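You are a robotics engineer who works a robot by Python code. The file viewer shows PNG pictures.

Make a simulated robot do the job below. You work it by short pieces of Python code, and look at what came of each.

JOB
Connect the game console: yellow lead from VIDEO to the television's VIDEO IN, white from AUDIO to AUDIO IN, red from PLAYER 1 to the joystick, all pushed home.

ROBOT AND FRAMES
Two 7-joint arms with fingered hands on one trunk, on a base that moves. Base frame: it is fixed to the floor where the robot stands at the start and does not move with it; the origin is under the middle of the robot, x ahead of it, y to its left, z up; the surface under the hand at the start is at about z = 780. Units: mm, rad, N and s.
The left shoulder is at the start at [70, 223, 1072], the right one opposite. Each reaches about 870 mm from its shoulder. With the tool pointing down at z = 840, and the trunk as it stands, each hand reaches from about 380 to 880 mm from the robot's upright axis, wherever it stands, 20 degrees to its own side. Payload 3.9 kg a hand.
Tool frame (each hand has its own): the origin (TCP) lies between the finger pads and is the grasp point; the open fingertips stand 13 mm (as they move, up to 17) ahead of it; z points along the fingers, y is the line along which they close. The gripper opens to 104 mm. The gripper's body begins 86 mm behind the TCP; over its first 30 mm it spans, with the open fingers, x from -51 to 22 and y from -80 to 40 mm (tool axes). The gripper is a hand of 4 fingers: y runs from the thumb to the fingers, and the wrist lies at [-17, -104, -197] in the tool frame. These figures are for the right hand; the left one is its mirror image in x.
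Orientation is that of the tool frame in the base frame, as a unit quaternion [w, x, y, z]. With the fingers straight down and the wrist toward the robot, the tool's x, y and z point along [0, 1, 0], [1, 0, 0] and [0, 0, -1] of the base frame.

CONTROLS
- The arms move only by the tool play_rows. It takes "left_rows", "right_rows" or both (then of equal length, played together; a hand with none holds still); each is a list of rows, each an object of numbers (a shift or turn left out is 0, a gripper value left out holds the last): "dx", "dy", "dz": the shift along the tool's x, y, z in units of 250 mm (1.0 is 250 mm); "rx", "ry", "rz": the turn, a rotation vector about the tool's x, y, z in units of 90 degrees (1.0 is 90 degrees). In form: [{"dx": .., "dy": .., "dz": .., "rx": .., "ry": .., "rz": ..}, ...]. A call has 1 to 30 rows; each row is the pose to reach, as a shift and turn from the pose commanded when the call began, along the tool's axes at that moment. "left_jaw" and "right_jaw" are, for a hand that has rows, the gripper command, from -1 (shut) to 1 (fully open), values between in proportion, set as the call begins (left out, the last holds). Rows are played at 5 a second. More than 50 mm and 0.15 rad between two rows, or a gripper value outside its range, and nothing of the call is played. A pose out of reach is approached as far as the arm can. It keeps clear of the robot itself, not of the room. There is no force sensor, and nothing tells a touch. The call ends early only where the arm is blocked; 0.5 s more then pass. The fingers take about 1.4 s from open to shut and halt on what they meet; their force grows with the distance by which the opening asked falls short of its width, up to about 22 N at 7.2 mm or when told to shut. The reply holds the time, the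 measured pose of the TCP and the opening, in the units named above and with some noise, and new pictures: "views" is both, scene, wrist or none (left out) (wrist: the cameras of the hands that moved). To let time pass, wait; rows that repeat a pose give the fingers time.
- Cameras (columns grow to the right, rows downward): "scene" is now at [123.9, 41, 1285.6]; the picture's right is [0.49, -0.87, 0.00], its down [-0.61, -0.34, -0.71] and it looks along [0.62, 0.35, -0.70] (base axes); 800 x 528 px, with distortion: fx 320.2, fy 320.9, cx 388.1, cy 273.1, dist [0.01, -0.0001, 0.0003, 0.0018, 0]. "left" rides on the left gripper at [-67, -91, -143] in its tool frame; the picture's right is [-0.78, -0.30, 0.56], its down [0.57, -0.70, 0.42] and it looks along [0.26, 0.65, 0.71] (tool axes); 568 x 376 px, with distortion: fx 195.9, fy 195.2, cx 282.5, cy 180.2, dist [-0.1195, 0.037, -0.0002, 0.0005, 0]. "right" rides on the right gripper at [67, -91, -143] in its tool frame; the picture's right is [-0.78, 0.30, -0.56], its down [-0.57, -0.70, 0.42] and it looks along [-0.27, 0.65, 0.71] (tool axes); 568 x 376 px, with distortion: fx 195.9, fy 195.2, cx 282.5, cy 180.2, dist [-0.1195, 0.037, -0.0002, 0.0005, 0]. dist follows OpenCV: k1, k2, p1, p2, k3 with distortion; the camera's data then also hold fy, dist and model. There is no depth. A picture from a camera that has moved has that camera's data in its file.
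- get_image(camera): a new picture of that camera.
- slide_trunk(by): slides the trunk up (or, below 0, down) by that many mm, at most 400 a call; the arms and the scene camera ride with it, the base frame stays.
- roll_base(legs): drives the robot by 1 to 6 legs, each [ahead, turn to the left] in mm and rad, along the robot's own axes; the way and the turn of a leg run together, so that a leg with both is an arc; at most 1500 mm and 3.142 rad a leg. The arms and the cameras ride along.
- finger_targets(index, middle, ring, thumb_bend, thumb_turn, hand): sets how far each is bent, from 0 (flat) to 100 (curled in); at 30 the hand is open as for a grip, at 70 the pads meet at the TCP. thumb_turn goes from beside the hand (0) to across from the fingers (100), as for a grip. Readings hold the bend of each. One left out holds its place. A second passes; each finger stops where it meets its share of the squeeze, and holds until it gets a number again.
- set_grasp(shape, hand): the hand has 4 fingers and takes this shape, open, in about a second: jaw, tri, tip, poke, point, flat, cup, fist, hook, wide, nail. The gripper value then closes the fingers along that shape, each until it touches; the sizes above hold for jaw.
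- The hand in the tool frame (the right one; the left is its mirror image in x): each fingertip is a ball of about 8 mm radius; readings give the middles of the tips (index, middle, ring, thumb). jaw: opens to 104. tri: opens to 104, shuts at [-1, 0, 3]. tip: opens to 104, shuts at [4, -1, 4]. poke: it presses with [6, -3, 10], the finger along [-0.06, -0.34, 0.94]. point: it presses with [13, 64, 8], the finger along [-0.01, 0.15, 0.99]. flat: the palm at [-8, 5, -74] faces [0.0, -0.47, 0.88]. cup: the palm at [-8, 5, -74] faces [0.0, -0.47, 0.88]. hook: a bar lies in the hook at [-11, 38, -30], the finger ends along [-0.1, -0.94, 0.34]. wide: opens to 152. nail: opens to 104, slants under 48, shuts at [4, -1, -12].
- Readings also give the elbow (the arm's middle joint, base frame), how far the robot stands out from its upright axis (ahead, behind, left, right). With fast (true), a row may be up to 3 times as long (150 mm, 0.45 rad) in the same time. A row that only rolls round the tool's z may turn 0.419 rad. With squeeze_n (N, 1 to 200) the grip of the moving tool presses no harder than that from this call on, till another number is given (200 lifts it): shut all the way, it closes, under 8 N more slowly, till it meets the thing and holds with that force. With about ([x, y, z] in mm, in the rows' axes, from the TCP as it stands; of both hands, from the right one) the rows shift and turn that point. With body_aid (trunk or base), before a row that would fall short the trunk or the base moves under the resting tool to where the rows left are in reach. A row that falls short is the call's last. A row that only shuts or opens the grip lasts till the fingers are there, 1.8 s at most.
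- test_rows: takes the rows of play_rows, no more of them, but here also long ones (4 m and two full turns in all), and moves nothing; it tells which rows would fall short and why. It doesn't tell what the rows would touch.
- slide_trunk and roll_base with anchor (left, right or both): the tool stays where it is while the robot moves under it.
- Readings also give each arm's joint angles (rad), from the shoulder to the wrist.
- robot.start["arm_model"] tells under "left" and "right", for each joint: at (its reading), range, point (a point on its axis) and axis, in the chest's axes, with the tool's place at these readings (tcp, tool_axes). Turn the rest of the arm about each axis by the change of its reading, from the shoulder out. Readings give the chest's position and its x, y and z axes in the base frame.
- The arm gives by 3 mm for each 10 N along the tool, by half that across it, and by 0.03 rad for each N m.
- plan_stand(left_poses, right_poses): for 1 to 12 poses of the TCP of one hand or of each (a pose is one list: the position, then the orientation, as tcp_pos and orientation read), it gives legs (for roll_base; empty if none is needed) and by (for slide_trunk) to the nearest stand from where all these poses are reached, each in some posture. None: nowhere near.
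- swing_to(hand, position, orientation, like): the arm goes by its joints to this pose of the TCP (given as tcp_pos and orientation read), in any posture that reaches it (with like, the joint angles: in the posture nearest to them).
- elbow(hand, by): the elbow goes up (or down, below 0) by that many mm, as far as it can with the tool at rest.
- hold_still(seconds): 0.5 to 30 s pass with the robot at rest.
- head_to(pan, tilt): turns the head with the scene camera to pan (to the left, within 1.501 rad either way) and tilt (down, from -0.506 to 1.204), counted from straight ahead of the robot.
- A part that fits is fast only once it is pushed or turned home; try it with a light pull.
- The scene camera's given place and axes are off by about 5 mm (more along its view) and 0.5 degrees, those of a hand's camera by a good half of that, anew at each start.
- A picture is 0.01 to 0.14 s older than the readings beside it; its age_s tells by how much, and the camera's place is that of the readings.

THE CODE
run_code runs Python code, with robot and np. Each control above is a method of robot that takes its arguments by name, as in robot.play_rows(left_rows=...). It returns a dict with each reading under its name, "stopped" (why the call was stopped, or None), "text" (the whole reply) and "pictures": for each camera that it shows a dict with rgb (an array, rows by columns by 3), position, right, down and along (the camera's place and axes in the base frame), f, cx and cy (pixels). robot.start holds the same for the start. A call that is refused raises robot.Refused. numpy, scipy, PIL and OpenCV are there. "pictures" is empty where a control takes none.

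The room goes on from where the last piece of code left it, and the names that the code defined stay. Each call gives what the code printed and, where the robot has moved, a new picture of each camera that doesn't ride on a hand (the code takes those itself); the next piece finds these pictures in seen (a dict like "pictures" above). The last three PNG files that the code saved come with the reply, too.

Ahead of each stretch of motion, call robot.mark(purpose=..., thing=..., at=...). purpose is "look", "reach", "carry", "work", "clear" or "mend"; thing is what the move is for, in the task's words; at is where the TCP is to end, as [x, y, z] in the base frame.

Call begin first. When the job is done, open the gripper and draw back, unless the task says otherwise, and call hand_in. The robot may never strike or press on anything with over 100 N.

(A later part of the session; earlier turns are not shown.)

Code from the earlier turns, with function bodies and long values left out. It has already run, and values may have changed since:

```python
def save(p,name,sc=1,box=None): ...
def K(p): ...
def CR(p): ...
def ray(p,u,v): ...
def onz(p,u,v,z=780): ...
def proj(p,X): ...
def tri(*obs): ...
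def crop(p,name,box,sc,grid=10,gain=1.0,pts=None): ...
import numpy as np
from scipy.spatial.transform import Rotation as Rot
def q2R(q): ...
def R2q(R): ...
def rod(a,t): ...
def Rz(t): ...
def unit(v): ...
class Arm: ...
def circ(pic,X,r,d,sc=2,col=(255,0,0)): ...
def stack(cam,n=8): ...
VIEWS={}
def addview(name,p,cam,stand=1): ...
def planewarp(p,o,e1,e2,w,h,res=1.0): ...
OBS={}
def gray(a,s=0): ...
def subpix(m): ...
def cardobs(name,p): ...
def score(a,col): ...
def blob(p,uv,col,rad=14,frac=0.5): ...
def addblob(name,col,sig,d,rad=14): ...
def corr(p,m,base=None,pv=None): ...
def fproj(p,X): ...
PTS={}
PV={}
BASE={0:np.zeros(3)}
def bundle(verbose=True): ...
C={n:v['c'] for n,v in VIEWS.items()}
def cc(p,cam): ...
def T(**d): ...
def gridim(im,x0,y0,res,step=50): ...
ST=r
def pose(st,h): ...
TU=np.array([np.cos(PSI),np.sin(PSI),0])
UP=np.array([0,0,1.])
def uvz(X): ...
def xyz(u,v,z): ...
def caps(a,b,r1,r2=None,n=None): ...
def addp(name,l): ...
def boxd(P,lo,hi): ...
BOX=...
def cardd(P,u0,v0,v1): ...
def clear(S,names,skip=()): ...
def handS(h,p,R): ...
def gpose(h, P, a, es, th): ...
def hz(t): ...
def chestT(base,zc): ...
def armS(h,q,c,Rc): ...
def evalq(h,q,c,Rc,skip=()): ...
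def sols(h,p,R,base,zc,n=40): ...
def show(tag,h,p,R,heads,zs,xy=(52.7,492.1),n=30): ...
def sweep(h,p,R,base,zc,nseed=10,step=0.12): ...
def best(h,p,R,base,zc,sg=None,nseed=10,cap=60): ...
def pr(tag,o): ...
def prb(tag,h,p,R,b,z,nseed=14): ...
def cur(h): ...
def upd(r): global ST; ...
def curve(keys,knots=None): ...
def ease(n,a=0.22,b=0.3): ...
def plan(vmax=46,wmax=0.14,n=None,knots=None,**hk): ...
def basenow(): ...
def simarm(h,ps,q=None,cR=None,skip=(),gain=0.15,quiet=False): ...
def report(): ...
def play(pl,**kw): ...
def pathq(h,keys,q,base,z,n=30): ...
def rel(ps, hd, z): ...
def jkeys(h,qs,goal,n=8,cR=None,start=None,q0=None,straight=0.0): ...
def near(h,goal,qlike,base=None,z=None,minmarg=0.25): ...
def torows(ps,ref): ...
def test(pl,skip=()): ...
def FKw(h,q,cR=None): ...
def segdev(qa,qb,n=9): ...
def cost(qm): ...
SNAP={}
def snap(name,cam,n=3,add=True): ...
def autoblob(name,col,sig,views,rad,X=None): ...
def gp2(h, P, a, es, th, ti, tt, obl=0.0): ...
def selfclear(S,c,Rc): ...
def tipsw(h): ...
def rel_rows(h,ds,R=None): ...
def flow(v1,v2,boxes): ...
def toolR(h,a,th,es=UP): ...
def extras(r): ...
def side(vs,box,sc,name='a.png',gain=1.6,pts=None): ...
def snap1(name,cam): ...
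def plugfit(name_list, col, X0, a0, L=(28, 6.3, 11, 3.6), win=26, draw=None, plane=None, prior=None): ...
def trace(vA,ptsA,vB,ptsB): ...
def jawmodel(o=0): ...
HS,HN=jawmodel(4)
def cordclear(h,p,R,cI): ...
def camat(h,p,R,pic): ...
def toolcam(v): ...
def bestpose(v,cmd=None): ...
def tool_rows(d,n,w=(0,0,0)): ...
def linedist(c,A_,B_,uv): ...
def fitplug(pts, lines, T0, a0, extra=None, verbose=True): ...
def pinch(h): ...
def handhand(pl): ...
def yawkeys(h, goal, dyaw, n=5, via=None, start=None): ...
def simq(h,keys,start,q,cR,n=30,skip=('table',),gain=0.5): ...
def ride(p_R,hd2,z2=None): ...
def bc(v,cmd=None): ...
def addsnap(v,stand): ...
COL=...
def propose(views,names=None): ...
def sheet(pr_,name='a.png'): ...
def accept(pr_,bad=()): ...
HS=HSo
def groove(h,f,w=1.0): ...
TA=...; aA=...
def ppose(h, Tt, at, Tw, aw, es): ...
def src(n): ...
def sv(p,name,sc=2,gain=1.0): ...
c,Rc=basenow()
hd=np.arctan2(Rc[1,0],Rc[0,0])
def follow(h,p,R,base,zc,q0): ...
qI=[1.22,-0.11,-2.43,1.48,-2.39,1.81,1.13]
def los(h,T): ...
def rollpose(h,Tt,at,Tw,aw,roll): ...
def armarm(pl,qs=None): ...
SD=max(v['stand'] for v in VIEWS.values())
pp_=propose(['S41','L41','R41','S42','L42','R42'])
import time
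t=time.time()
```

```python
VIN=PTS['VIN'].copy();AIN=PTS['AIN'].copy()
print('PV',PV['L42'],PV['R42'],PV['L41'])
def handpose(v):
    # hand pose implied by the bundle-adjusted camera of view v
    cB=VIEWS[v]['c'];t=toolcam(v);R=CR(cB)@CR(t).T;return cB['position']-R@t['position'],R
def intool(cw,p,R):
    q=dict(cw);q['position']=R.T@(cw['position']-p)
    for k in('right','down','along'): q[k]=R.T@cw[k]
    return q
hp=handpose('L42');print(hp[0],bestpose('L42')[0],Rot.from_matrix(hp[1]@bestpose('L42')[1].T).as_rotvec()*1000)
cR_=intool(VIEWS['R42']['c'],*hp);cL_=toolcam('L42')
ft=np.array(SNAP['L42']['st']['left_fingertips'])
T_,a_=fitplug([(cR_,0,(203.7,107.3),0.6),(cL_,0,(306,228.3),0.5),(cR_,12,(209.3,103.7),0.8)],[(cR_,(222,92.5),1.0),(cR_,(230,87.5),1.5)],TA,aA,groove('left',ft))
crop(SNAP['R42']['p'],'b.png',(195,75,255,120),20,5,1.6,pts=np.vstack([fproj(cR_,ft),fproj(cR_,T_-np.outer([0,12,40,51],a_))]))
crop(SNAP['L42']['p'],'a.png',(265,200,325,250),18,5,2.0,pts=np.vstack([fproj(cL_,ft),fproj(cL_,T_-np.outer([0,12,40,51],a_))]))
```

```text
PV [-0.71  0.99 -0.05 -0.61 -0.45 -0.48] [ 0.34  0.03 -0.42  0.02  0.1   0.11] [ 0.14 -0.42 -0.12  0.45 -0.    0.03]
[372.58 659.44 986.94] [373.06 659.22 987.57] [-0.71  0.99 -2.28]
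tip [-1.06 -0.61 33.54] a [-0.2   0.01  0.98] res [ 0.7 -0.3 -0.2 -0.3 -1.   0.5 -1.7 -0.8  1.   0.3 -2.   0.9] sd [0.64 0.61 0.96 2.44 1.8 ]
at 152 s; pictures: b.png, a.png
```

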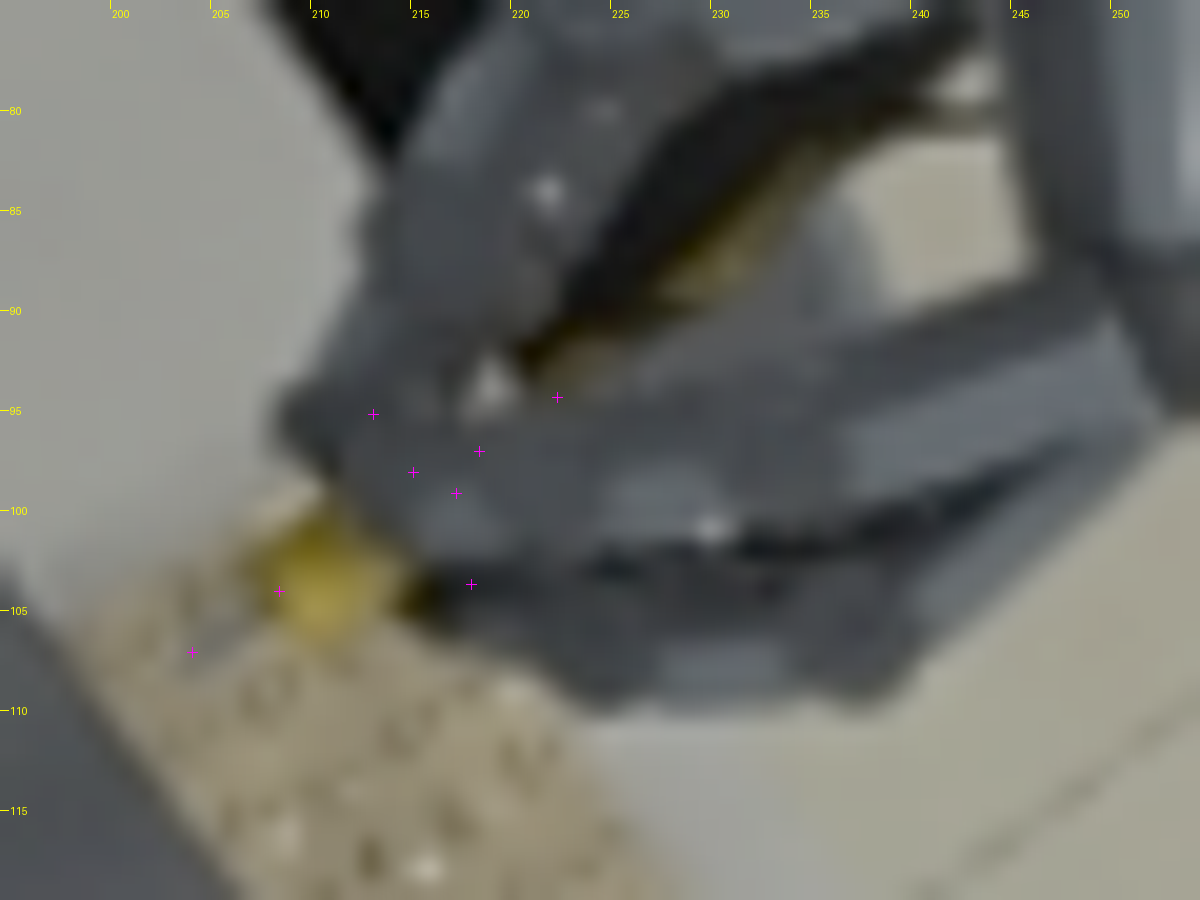

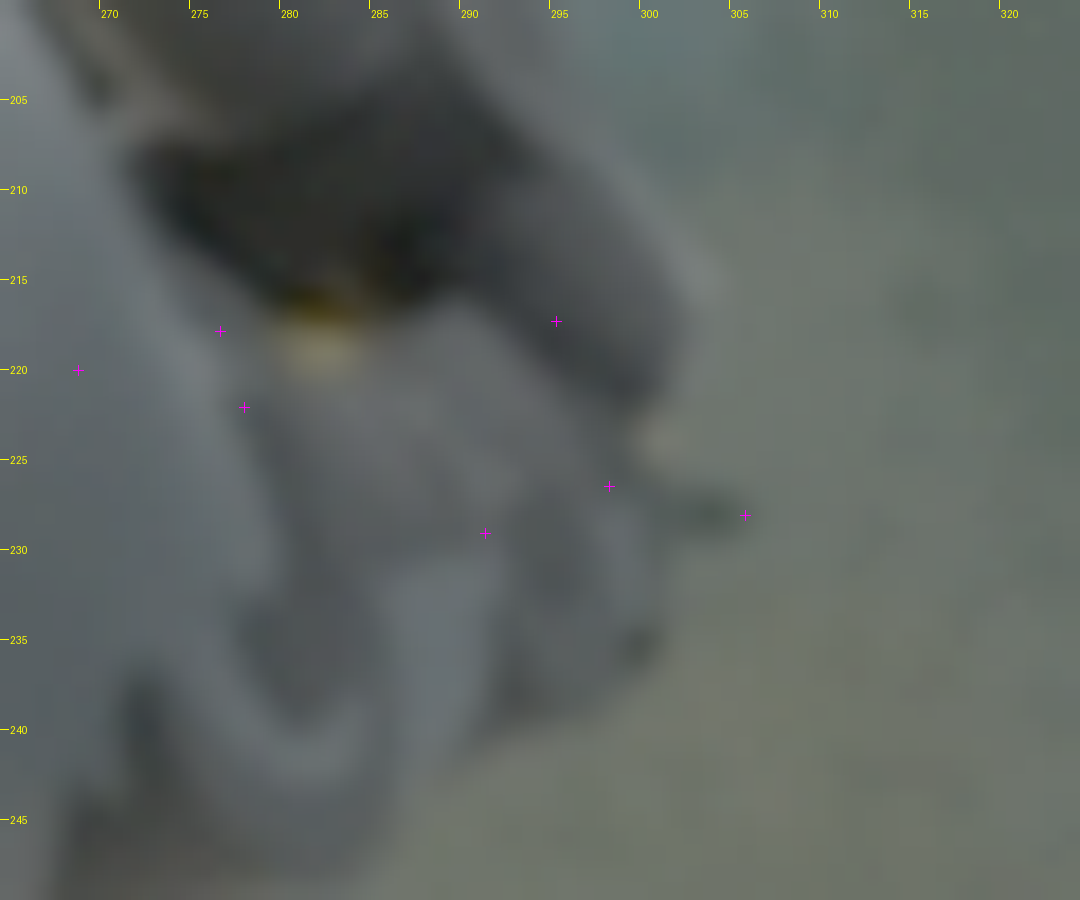

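```python
TA=np.array([-1.1,-0.5,33.5]);aA=unit(np.array([-0.2,0.03,0.98]))
def tiltdir(deg,yaw=0.): return Rz(np.radians(yaw))@(np.cos(np.radians(deg))*TU-np.sin(np.radians(deg))*UP)
for tl in (0,5):
    pI,RI=ppose('left',TA,aA,VIN,tiltdir(tl),UP);print(tl,pI,clear(handS('left',pI,RI),HN))
    for bs in [(c[0],c[1],hd),(c[0],c[1],0.5),(c[0]-80*np.cos(hd),c[1]-80*np.sin(hd),hd),(c[0]-150*np.cos(hd),c[1]-150*np.sin(hd),hd)]:
        for zc in (1100,1150,1200,1250,1300):
            pr(f'{np.round(bs,2)} {zc}',follow('left',pI,RI,bs,zc,qI)[:1])
crop(SNAP['L41']['p'],'a.png',(420,35,568,175),8,10,1.3)
crop(SNAP['L42']['p'],'b.png',(150,225,250,335),10,10,1.3)
```

```text
0 [396.45 684.68 822.49] (-3.1, 'plate', 'ring')
[ 53.2  491.3    0.25] 1100 (25.6, 'table', 'fore') -0.6 0.15 6 [ 1.96 -0.2  -2.3   2.04 -1.95  1.86  1.55] [ 354.  609. 1152.]
[ 53.2  491.3    0.25] 1150 (25.6, 'table', 'fore') 20.0 0.11 6 [ 1.77 -0.24 -2.39  1.89 -2.04  1.9   1.53] [ 359.  620. 1148.]
[ 53.2  491.3    0.25] 1200 (25.6, 'table', 'fore') 41.6 0.08 6 [ 1.57 -0.25 -2.48  1.74 -2.15  1.93  1.49] [ 355.  633. 1148.]
[ 53.2  491.3    0.25] 1250 (25.6, 'table', 'fore') 63.3 0.03 6 [ 1.35 -0.2  -2.5   1.57 -2.34  1.97  1.39] [ 345.  662. 1146.]
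[ 53.2  491.3    0.25] 1300 (25.6, 'table', 'fore') 61.9 0.04 3 [ 1.16 -0.17 -2.53  1.38 -2.5   1.96  1.3 ] [ 323.  678. 1151.]
[ 53.2 491.3   0.5] 1100 (25.6, 'table', 'fore') 2.8 0.13 6 [ 2.01 -0.24 -2.19  1.96 -2.15  1.88  1.33] [ 311.  663. 1159.]
[ 53.2 491.3   0.5] 1150 (25.6, 'table', 'fore') 21.9 0.08 6 [ 1.8  -0.28 -2.28  1.82 -2.27  1.93  1.3 ] [ 315.  677. 1153.]
[ 53.2 491.3   0.5] 1200 (25.6, 'table', 'fore') 39.6 0.07 2 [ 1.63 -0.34 -2.39  1.66 -2.34  1.91  1.29] [ 308.  676. 1157.]
[ 53.2 491.3   0.5] 1250 (25.6, 'table', 'fore') 59.7 0.07 6 [ 1.38 -0.29 -2.44  1.51 -2.54  1.94  1.18] [ 294.  702. 1152.]
[ 53.2 491.3   0.5] 1300 (25.6, 'table', 'fore') 54.4 0.09 6 [ 1.16 -0.25 -2.46  1.33 -2.74  1.92  1.09] [ 269.  717. 1152.]
[-24.39 471.82   0.25] 1100 (25.6, 'table', 'fore') 69.6 0.22 3 [ 1.95 -0.02 -2.35  1.96 -2.14  1.78  1.35] [ 290.  639. 1171.]
[-24.39 471.82   0.25] 1150 (25.6, 'table', 'fore') 84.6 0.18 3 [ 1.76 -0.04 -2.39  1.82 -2.25  1.83  1.32] [ 297.  653. 1166.]
[-24.39 471.82   0.25] 1200 (25.6, 'table', 'fore') 98.3 0.14 3 [ 1.57 -0.05 -2.43  1.67 -2.36  1.86  1.28] [ 293.  666. 1164.]
[-24.39 471.82   0.25] 1250 (25.6, 'table', 'fore') 93.3 0.13 6 [ 1.37 -0.02 -2.41  1.51 -2.53  1.88  1.19] [ 280.  688. 1161.]
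[-24.39 471.82   0.25] 1300 (25.6, 'table', 'fore') 80.3 0.15 6 [ 1.17 -0.01 -2.39  1.32 -2.71  1.86  1.1 ] [ 257.  702. 1161.]
[-92.29 454.77   0.25] 1100 (25.6, 'table', 'fore') 109.9 0.25 6 [ 1.85  0.2  -2.31  1.85 -2.38  1.76  1.11] [ 230.  689. 1168.]
[-92.29 454.77   0.25] 1150 (25.7, 'table', 'fore') 110.4 0.21 3 [ 1.72  0.12 -2.36  1.71 -2.42  1.75  1.13] [ 233.  681. 1170.]
[-92.29 454.77   0.25] 1200 (25.6, 'table', 'fore') 112.3 0.22 6 [ 1.52  0.13 -2.32  1.57 -2.58  1.79  1.06] [ 228.  702. 1164.]
[-92.29 454.77   0.25] 1250 (25.6, 'table', 'fore') 101.4 0.2 3 [ 1.37  0.06 -2.36  1.38 -2.63  1.75  1.06] [ 216.  693. 1168.]
[-92.29 454.77   0.25] 1300 (25.6, 'table', 'fore') 84.0 0.16 3 [ 1.21 -0.01 -2.4   1.16 -2.69  1.68  1.04] [ 195.  683. 1172.]
5 [397.06 684.73 825.35] (1.5, 'plate', 'ring')
[ 53.2  491.3    0.25] 1100 (42.7, 'table', 'fore') -9.5 0.21 2 [ 2.06 -0.19 -2.27  2.09 -1.9   1.75  1.5 ] [ 347.  602. 1177.]
[ 53.2  491.3    0.25] 1150 (42.7, 'table', 'fore') 15.5 0.1 6 [ 1.76 -0.12 -2.33  1.96 -2.11  1.91  1.43] [ 369.  648. 1159.]
[ 53.2  491.3    0.25] 1200 (42.7, 'table', 'fore') 38.2 0.12 6 [ 1.61 -0.19 -2.42  1.81 -2.16  1.89  1.42] [ 362.  645. 1164.]
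[ 53.2  491.3    0.25] 1250 (42.7, 'table', 'fore') 59.5 0.09 3 [ 1.42 -0.19 -2.48  1.64 -2.29  1.9   1.36] [ 352.  660. 1165.]
[ 53.2  491.3    0.25] 1300 (42.8, 'table', 'fore') 70.6 0.07 3 [ 1.22 -0.14 -2.49  1.47 -2.47  1.92  1.26] [ 334.  683. 1167.]
[ 53.2 491.3   0.5] 1100 (42.7, 'table', 'fore') -5.3 0.18 6 [ 2.04 -0.18 -2.14  2.01 -2.14  1.82  1.25] [ 311.  675. 1176.]
[ 53.2 491.3   0.5] 1150 (42.7, 'table', 'fore') 16.3 0.13 6 [ 1.83 -0.21 -2.23  1.88 -2.27  1.88  1.22] [ 317.  689. 1169.]
[ 53.2 491.3   0.5] 1200 (42.7, 'table', 'fore') 38.3 0.11 6 [ 1.64 -0.24 -2.32  1.74 -2.38  1.9   1.19] [ 313.  698. 1168.]
[ 53.2 491.3   0.5] 1250 (42.7, 'table', 'fore') 57.5 0.11 6 [ 1.44 -0.25 -2.39  1.58 -2.51  1.89  1.13] [ 301.  708. 1168.]
[ 53.2 491.3   0.5] 1300 (42.7, 'table', 'fore') 63.1 0.13 6 [ 1.23 -0.22 -2.42  1.41 -2.69  1.88  1.04] [ 278.  723. 1168.]
[-24.39 471.82   0.25] 1100 (42.7, 'table', 'fore') 68.6 0.25 6 [ 1.96  0.08 -2.3   2.01 -2.17  1.76  1.24] [ 292.  664. 1186.]
[-24.39 471.82   0.25] 1150 (42.7, 'table', 'fore') 84.3 0.2 6 [ 1.77  0.06 -2.33  1.88 -2.28  1.81  1.22] [ 300.  676. 1180.]
[-24.39 471.82   0.25] 1200 (42.7, 'table', 'fore') 100.3 0.18 6 [ 1.59  0.03 -2.36  1.74 -2.39  1.83  1.19] [ 297.  686. 1178.]
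[-24.39 471.82   0.25] 1250 (42.7, 'table', 'fore') 99.4 0.18 6 [ 1.42  0.02 -2.38  1.58 -2.5   1.83  1.14] [ 287.  695. 1178.]
[-24.39 471.82   0.25] 1300 (42.7, 'table', 'fore') 89.1 0.18 5 [ 1.22  0.04 -2.35  1.4  -2.68  1.82  1.05] [ 265.  710. 1176.]
[-92.29 454.77   0.25] 1100 (42.7, 'table', 'fore') 110.0 0.28 3 [ 1.89  0.25 -2.28  1.89 -2.34  1.69  1.03] [ 226.  698. 1185.]
[-92.29 454.77   0.25] 1150 (42.7, 'table', 'fore') 116.8 0.28 3 [ 1.72  0.22 -2.29  1.77 -2.45  1.73  1.02] [ 232.  706. 1182.]
[-92.29 454.77   0.25] 1200 (42.7, 'table', 'fore') 116.6 0.27 6 [ 1.56  0.18 -2.29  1.63 -2.55  1.74  0.99] [ 230.  711. 1180.]
[-92.29 454.77   0.25] 1250 (42.7, 'table', 'fore') 107.5 0.23 3 [ 1.42  0.11 -2.33  1.45 -2.6   1.7   1.  ] [ 221.  701. 1185.]
[-92.29 454.77   0.25] 1300 (42.7, 'table', 'fore') 92.7 0.19 3 [ 1.27  0.03 -2.37  1.24 -2.65  1.64  0.98] [ 204.  691. 1189.]
at 152 s; pictures: a.png, b.png
```

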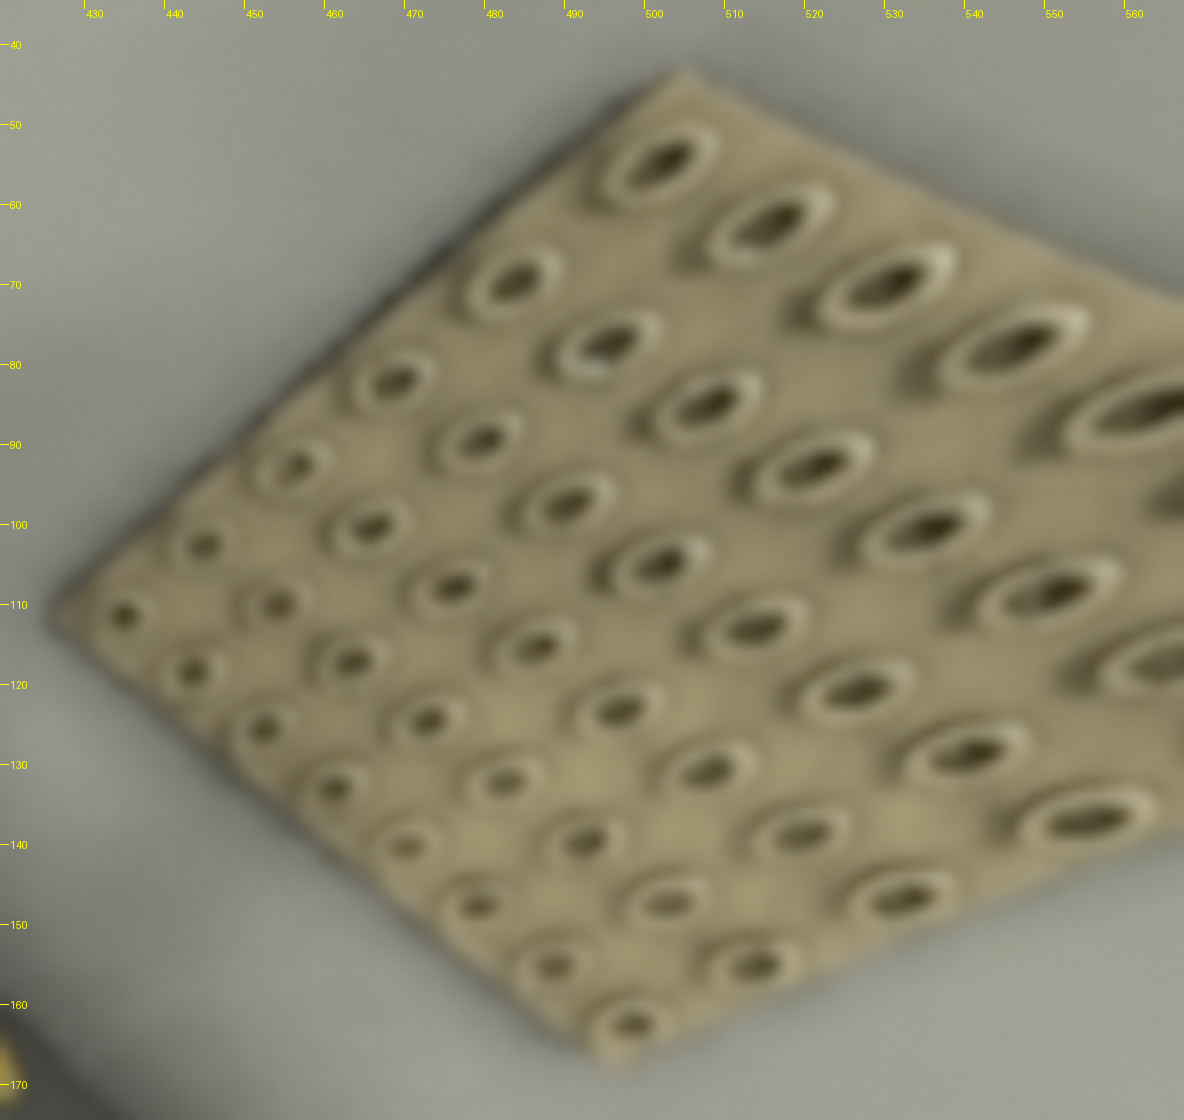

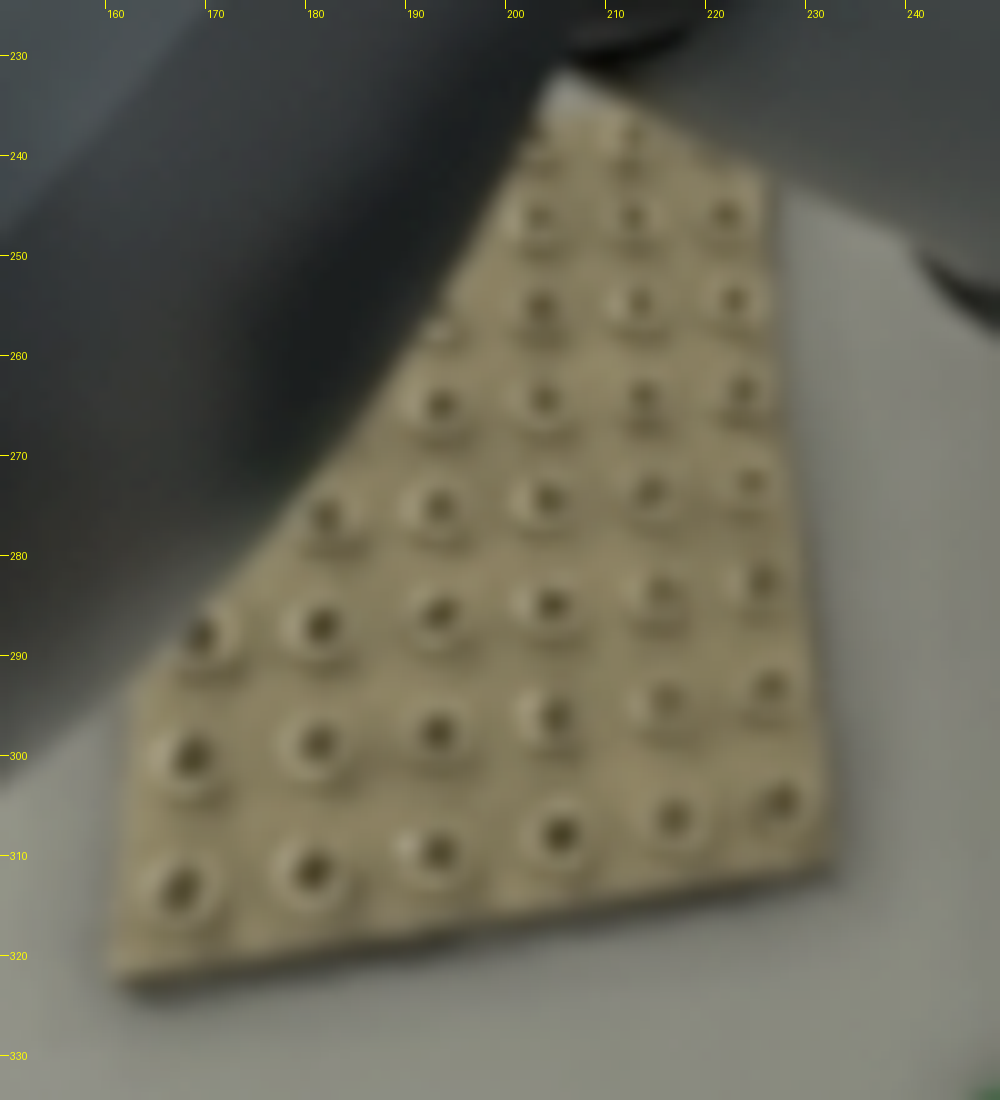

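```python
cL42=VIEWS['L42']['c'];cL41=VIEWS['L41']['c']
for z in (780,785,790):
    a,b,d=[onz(cL42,*p,z) for p in [(167.5,313.5),(227.7,304.7),(222.3,246)]]
    e,f_,g=[onz(cL41,*p,z) for p in [(502,54.7),(435,111.5),(498.5,162.6)]]
    print(z,np.linalg.norm(a-b),np.linalg.norm(b-d),np.linalg.norm(e-f_),np.linalg.norm(f_-g),uvz(a),uvz(b),uvz(g))
print(tri((cL42,167.5,313.5),(cL41,502,54.7)),tri((cL42,227.7,304.7),(cL41,435,111.5)))
print([(n,s.round().tolist()) for n,s in zip(HN,HS)])
```

```text
780 82.52286874858146 99.91282121072888 82.53148489361323 115.35782660736936 [331.48 614.33 780.  ] [414.   613.78 780.  ] [414.14 728.27 780.  ]
785 81.28137839360517 98.40971297233868 81.39054435868394 113.76308466655298 [331.46 613.2  785.  ] [412.74 612.65 785.  ] [413.18 725.91 785.  ]
790 80.03988803862893 96.90660473394848 80.2496038237546 112.1683427257366 [331.44 612.06 790.  ] [411.48 611.53 790.  ] [412.22 723.56 790.  ]
(array([283.43, 634.5 , 795.53]), [array([-0., -0.]), array([-0.,  0.])]) (array([362.9 , 641.01, 791.43]), [array([0., 0.]), array([ 0., -0.])])
[(np.str_('index'), [11.0, 33.0, -73.0, 11.0]), (np.str_('index'), [11.0, 34.0, -65.0, 11.0]), (np.str_('index'), [10.0, 35.0, -57.0, 10.0]), (np.str_('index'), [10.0, 35.0, -50.0, 10.0]), (np.str_('index'), [10.0, 36.0, -42.0, 10.0]), (np.str_('index'), [9.0, 37.0, -34.0, 9.0]), (np.str_('index'), [9.0, 38.0, -26.0, 9.0]), (np.str_('index'), [9.0, 38.0, -26.0, 9.0]), (np.str_('index'), [9.0, 34.0, -21.0, 9.0]), (np.str_('index'), [8.0, 31.0, -16.0, 8.0]), (np.str_('index'), [8.0, 27.0, -11.0, 8.0]), (np.str_('index'), [8.0, 24.0, -6.0, 8.0]), (np.str_('index'), [8.0, 20.0, -1.0, 7.0]), (np.str_('index'), [8.0, 17.0, 4.0, 7.0]), (np.str_('mid'), [-11.0, 33.0, -73.0, 11.0]), (np.str_('mid'), [-11.0, 34.0,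 -65.0, 11.0]), (np.str_('mid'), [-11.0, 35.0, -57.0, 10.0]), (np.str_('mid'), [-11.0, 35.0, -50.0, 10.0]), (np.str_('mid'), [-11.0, 36.0, -42.0, 10.0]), (np.str_('mid'), [-11.0, 37.0, -34.0, 9.0]), (np.str_('mid'), [-11.0, 38.0, -26.0, 9.0]), (np.str_('mid'), [-11.0, 38.0, -26.0, 9.0]), (np.str_('mid'), [-11.0, 34.0, -21.0, 9.0]), (np.str_('mid'), [-11.0, 31.0, -16.0, 8.0]), (np.str_('mid'), [-11.0, 27.0, -11.0, 8.0]), (np.str_('mid'), [-11.0, 24.0, -6.0, 8.0]), (np.str_('mid'), [-11.0, 20.0, -1.0, 7.0]), (np.str_('mid'), [-11.0, 17.0, 4.0, 7.0]), (np.str_('ring'), [-34.0, 28.0, -78.0, 11.0]), (np.str_('ring'), [-34.0, 29.0, -70.0, 11.0]), (np.str_('ring'), [-34.0, 30.0, -62.0, 10.0]), (np.str_('ring'), [-34.0, 31.0, -54.0, 10.0]), (np.str_('ring'), [-33.0, 32.0, -47.0, 10.0]), (np.str_('ring'), [-33.0, 34.0, -39.0, 9.0]), (np.str_('ring'), [-33.0, 35.0, -31.0, 9.0]), (np.str_('ring'), [-33.0, 35.0, -31.0, 9.0]), (np.str_('ring'), [-32.0, 31.0, -26.0, 9.0]), (np.str_('ring'), [-32.0, 27.0, -21.0, 8.0]), (np.str_('ring'), [-32.0, 24.0, -16.0, 8.0]), (np.str_('ring'), [-31.0, 20.0, -10.0, 8.0]), (np.str_('ring'), [-30.0, 17.0, -5.0, 7.0]), (np.str_('ring'), [-30.0, 13.0, 0.0, 7.0]), (np.str_('thumb'), [3.0, -22.0, -88.0, 17.0]), (np.str_('thumb'), [3.0, -26.0, -73.0, 16.0]), (np.str_('thumb'), [2.0, -29.0, -58.0, 16.0]), (np.str_('thumb'), [2.0, -33.0, -43.0, 15.0]), (np.str_('thumb'), [2.0, -33.0, -43.0, 13.0]), (np.str_('thumb'), [2.0, -32.0, -33.0, 12.0]), (np.str_('thumb'), [1.0, -30.0, -22.0, 11.0]), (np.str_('thumb'), [1.0, -29.0, -12.0, 10.0]), (np.str_('thumb'), [1.0, -29.0, -12.0, 10.0]), (np.str_('thumb'), [0.0, -23.0, -4.0, 10.0]), (np.str_('thumb'), [0.0, -18.0, 3.0, 9.0]), (np.str_('palm'), [8.0, 20.0, -82.0, 14.0]), (np.str_('palm'), [7.0, 9.0, -88.0, 14.0]),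 (np.str_('palm'), [6.0, -3.0, -95.0, 14.0]), (np.str_('palm'), [6.0, -14.0, -101.0, 14.0]), (np.str_('palm'), [5.0, -25.0, -107.0, 15.0]), (np.str_('palm'), [4.0, -37.0, -114.0, 15.0]), (np.str_('palm'), [3.0, -48.0, -120.0, 15.0]), (np.str_('palm'), [-14.0, 20.0, -82.0, 14.0]), (np.str_('palm'), [-14.0, 9.0, -88.0, 14.0]), (np.str_('palm'), [-14.0, -3.0, -95.0, 14.0]), (np.str_('palm'), [-14.0, -14.0, -101.0, 14.0]), (np.str_('palm'), [-14.0, -25.0, -107.0, 15.0]), (np.str_('palm'), [-14.0, -37.0, -114.0, 15.0]), (np.str_('palm'), [-14.0, -48.0, -120.0, 15.0]), (np.str_('palm'), [-37.0, 20.0, -82.0, 14.0]), (np.str_('palm'), [-36.0, 9.0, -88.0, 14.0]), (np.str_('palm'), [-36.0, -3.0, -95.0, 14.0]), (np.str_('palm'), [-35.0, -14.0, -101.0, 14.0]), (np.str_('palm'), [-34.0, -25.0, -107.0, 15.0]), (np.str_('palm'), [-33.0, -37.0, -114.0, 15.0]), (np.str_('palm'), [-33.0, -48.0, -120.0, 15.0]), (np.str_('flange'), [-17.0, -62.0, -141.0, 38.0]), (np.str_('flange'), [-17.0, -80.0, -165.0, 40.0]), (np.str_('wrist'), [-17.0, -104.0, -197.0, 50.0]), (np.str_('cam'), [70.0, -97.0, -150.0, 18.0]), (np.str_('cam'), [58.0, -94.0, -154.0, 17.0]), (np.str_('cam'), [45.0, -91.0, -158.0, 16.0]), (np.str_('cam'), [32.0, -88.0, -161.0, 15.0]), (np.str_('cam'), [20.0, -85.0, -165.0, 14.0])]
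at 152 s; pictures: none, as the robot has not moved
```

```python
BOX['plate']=((321,600,700),(419,731,790.5))
pL0=cur('left')[0];goal=pL0+[-90*np.cos(hd),-90*np.sin(hd),-125]
robot.mark(purpose='carry',thing="yellow lead to the television's VIDEO IN",at=[float(x) for x in goal.round()])
r=upd(robot.roll_base(legs=[[-90,0]]));print(r['stopped'])
r=upd(robot.slide_trunk(by=-125));print(r['stopped']);report()
```

```text
None
None
left [281.8 636.5 862. ] w 0.0 q [ 1.22  0.04 -2.22  1.68 -2.52  2.01  1.03] elbow [253.6, 704.0, 1191.8] arm (160.6, 'table', 'fore') hand (38.6, 'plate', 'ring')
right [ 436.9  781.  1153.6] w 0.3 q [ 1.62  0.15 -1.23  0.73 -1.2   1.57  0.8 ] elbow [358.2, 421.6, 1336.3] arm (275.5, 'handle', 'fore') hand (120.7, 'TV', 'index')
t 156.0 chest [-37.0, 468.3, 1314.2] [-36.1, 468.0, 0.245]
at 156 s; pictures: scene
```

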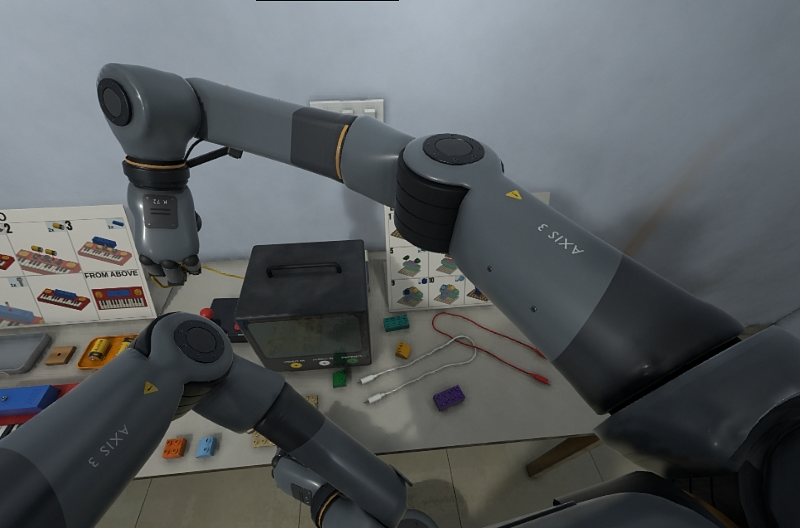

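```python
print(ST['left_fingertips'],ST['right_fingertips'])
pS=snap('S43','scene',3,add=False);pL=snap('L43','left',3,add=False);pR=snap('R43','right',3,add=False)
sv(pS,'s.png',2);sv(pL,'l.png',2,1.2);sv(pR,'r.png',2,1.2)
```

```text
[[-6.9, -0.2, 2.1], [11.4, 3.1, 2.4], [30.1, 4.4, 0.4], [0.8, -5.4, 0.6]] [[7.1, 7.1, 5.0], [-11.1, 8.1, 3.8], [-29.0, -1.9, -1.5], [-3.8, -12.3, 3.6]]
at 157 s; pictures: s.png, l.png, r.png
```

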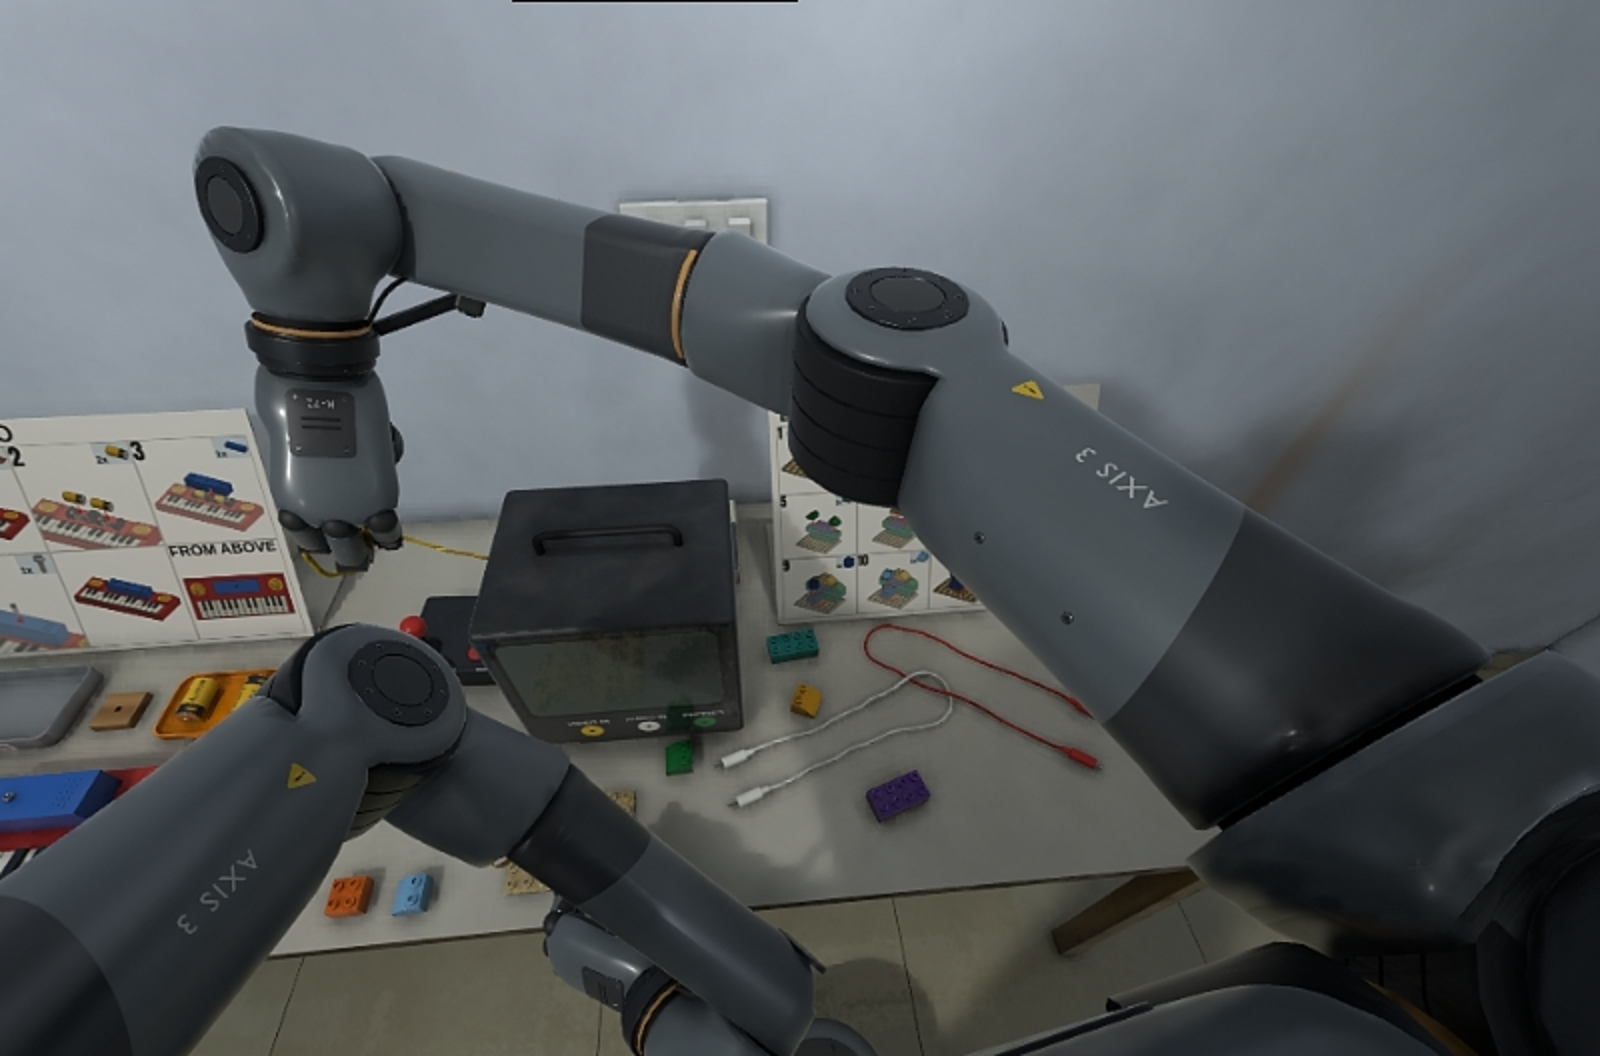

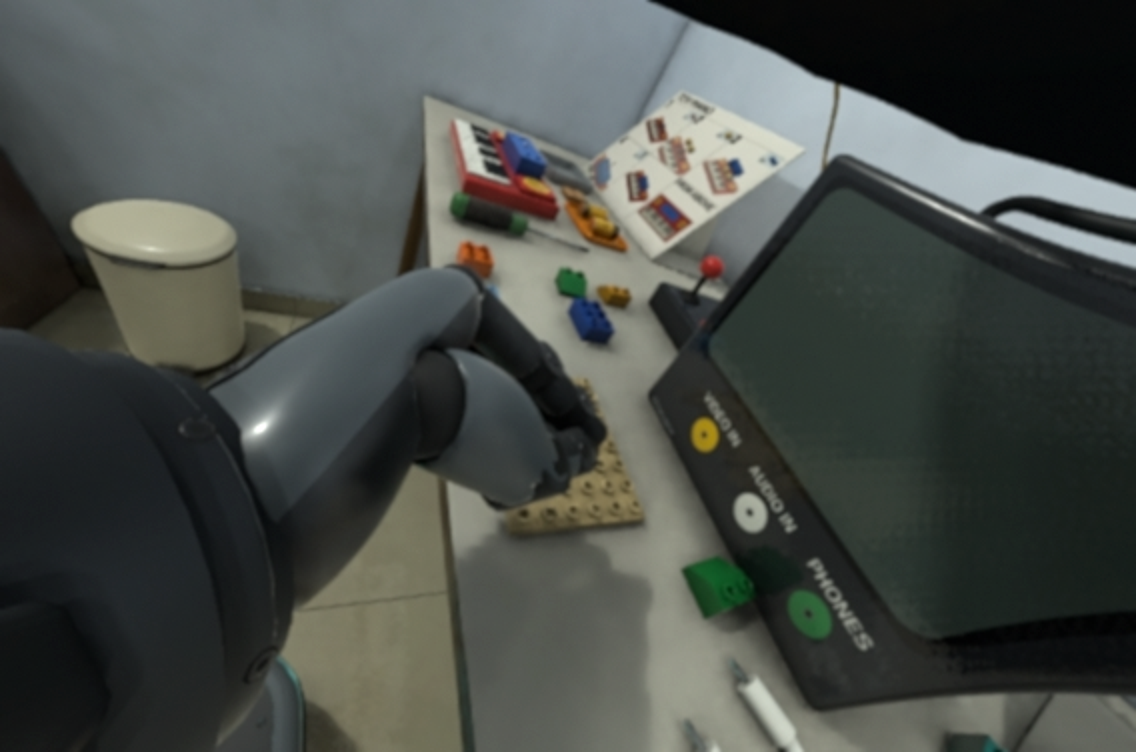

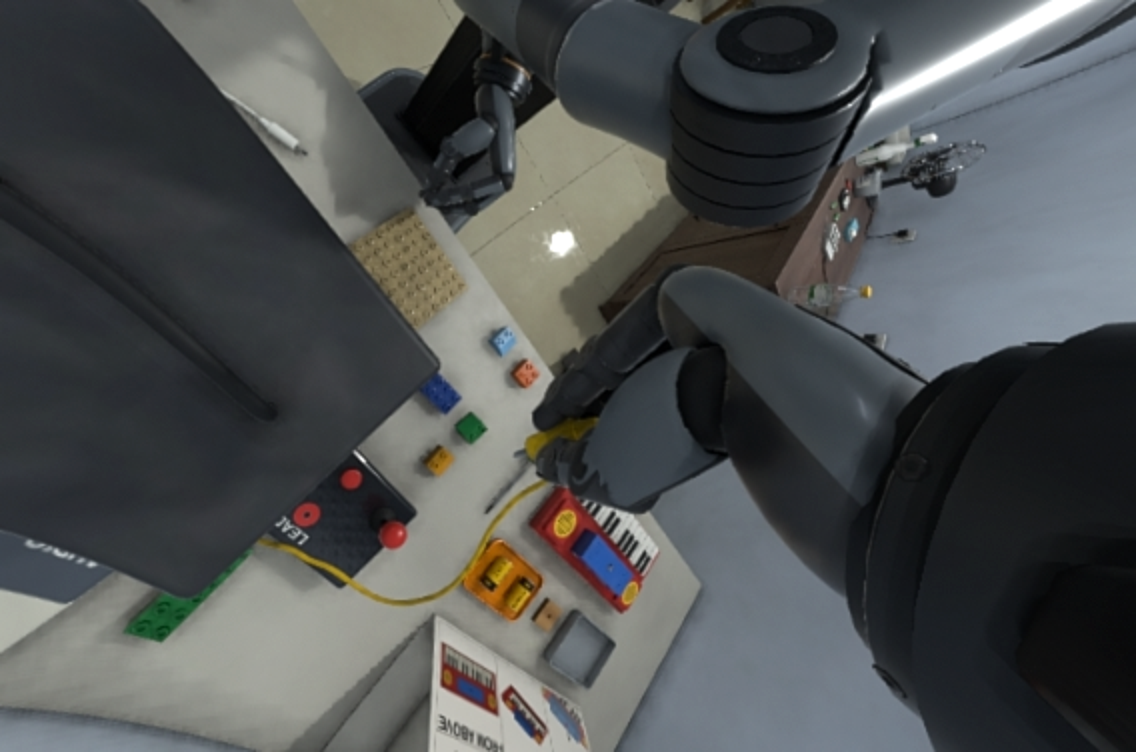

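```python
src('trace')
for v in ['S43','L43','R43']: print(v,addsnap(v,5))
pp_=propose(['S43','L43','R43']);sheet(pp_,'a.png')
cR42=VIEWS['R42']['c'];cR43=C['R43']
print('brick before',[uvz(onz(cR42,*p,800)).round() for p in [(115,245),(125,253),(143,220),(151,227)]])
print('brick now',[uvz(onz(cR43,*p,800)).round() for p in [(63,315),(80,320),(122,277)]])
crop(SNAP['R43']['p'],'b.png',(40,210,290,340),5,10,1.4)
crop(SNAP['R42']['p'],'c.png',(80,170,230,270),8,10,1.4)
```

```text
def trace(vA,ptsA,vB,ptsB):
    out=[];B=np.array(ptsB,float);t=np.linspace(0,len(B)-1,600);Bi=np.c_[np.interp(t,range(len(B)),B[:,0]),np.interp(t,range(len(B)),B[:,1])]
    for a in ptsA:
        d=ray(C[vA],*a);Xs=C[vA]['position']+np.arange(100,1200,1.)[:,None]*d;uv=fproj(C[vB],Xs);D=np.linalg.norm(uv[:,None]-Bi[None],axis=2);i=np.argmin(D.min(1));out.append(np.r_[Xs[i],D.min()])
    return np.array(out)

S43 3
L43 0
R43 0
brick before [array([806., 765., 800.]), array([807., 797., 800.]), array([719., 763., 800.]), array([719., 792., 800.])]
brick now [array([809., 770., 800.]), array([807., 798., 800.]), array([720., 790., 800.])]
at 157 s; pictures: a.png, b.png, c.png
```

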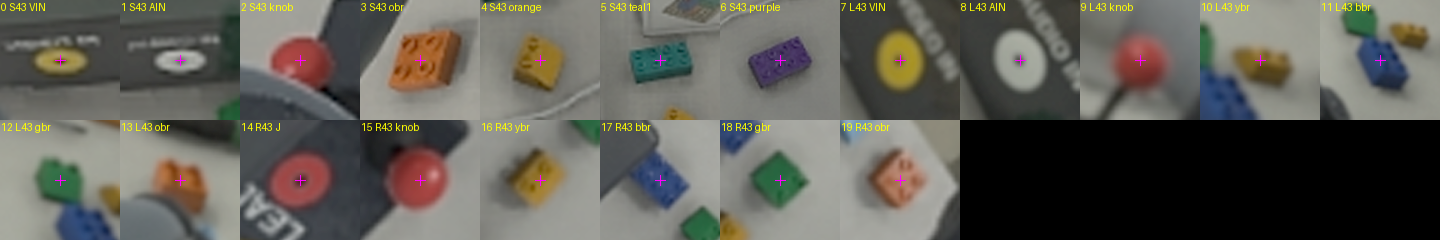

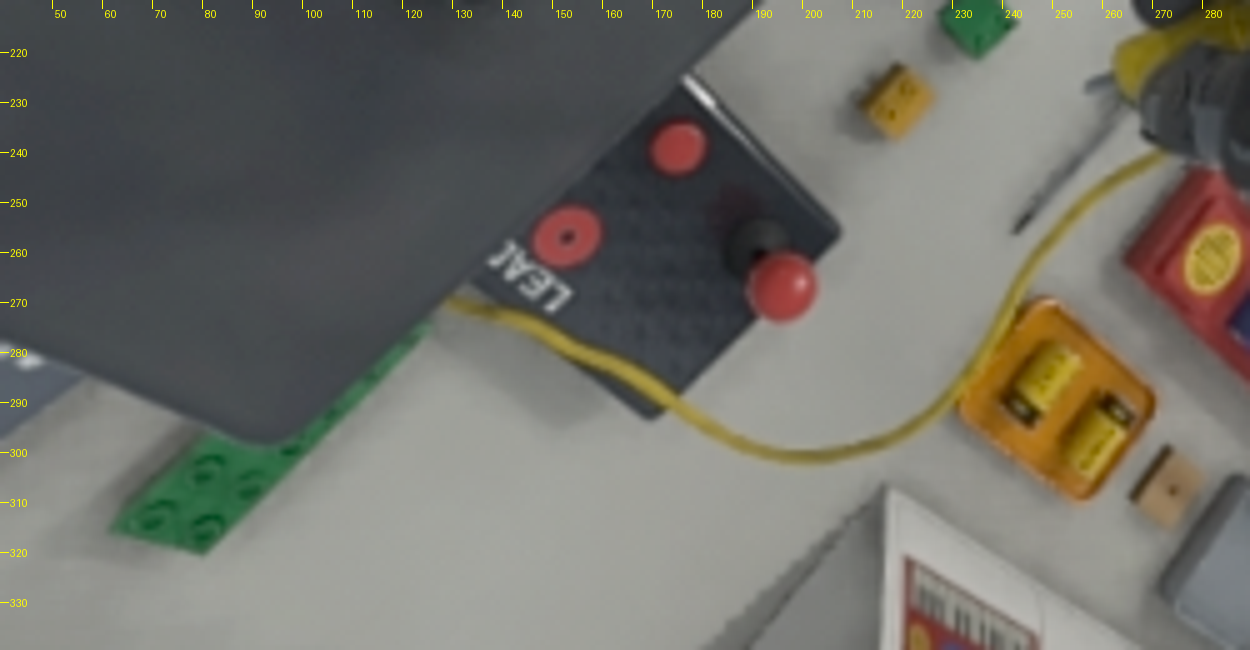

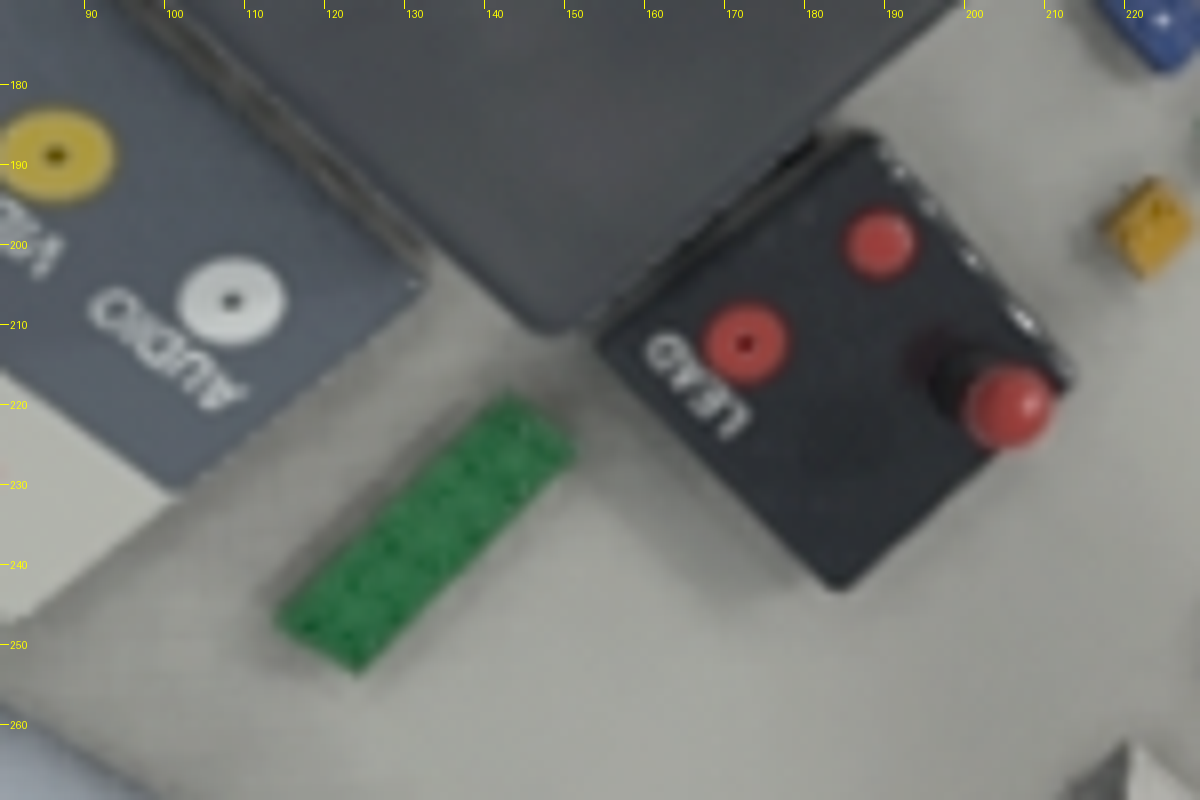

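```python
accept(pp_,bad=(2,13,17));bundle(False);print({k:PTS[k].round(1) for k in['VIN','AIN','J','V','A','P1']},BASE)
for v in ['S43','L43','R43']: C[v]=VIEWS[v]['c']
crop(SNAP['S43']['p'],'a.png',(135,245,265,310),10,10,1.3)
ptsR=[(272,240.5),(258,247),(247,260),(238,277),(225,293),(213,299.5),(200,301),(186,297.5),(172,289),(162,282),(151,278),(142,273),(130,270)]
print(np.round([np.r_[uvz(x[:3]),x[3]] for x in trace('S43',[(153,277),(160,285),(168,287),(204,270),(215,273),(228,275.5),(243,279)],'R43',ptsR)],1))
print(np.round([np.r_[uvz(x[:3]),x[3]] for x in trace('L43',[(418.5,43),(417.5,58),(414,72),(412.5,83)],'R43',ptsR)],1))
print(uvz(cur('right')[0]),cur('right')[1].round(2))
```

```text
{'VIN': array([429.2, 685.5, 817.6]), 'AIN': array([434.3, 620.6, 817.6]), 'J': array([589.2, 846.7, 818.1]), 'V': array([695.9, 678.9, 819.7]), 'A': array([691.3, 739. , 822. ]), 'P1': array([704.9, 559. , 821.5])} {0: array([0.34, 0.22, 0.53]), 2: array([ 0.02, -1.29, -0.12]), 3: array([-1.12,  1.58, -2.07]), 4: array([-2.04,  1.67, -2.86]), 5: array([-2.38,  1.72, -3.55])}
[[ 503.6  817.3 1120.6   23. ]
 [ 500.4  813.9 1103.7   11.5]
 [ 500.9  804.8 1096.8    2.5]
 [ 633.3  826.5  993.3    0.2]
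 [ 639.7  812.1  974.7    0.1]
 [ 644.4  790.7  958.7    0.1]
 [ 658.1  770.   927.9    0. ]]
[[ 546.3  814.8 1067.     0.2]
 [ 581.9  828.6 1054.6    0.2]
 [ 605.   834.8 1035.9    0.3]
 [ 619.1  832.5 1019.6    0.2]]
[ 495.68  745.08 1153.6 ] [[ 0.28 -0.92  0.27]
 [-0.91 -0.17  0.37]
 [-0.29 -0.35 -0.89]]
at 157 s; pictures: a.png
```

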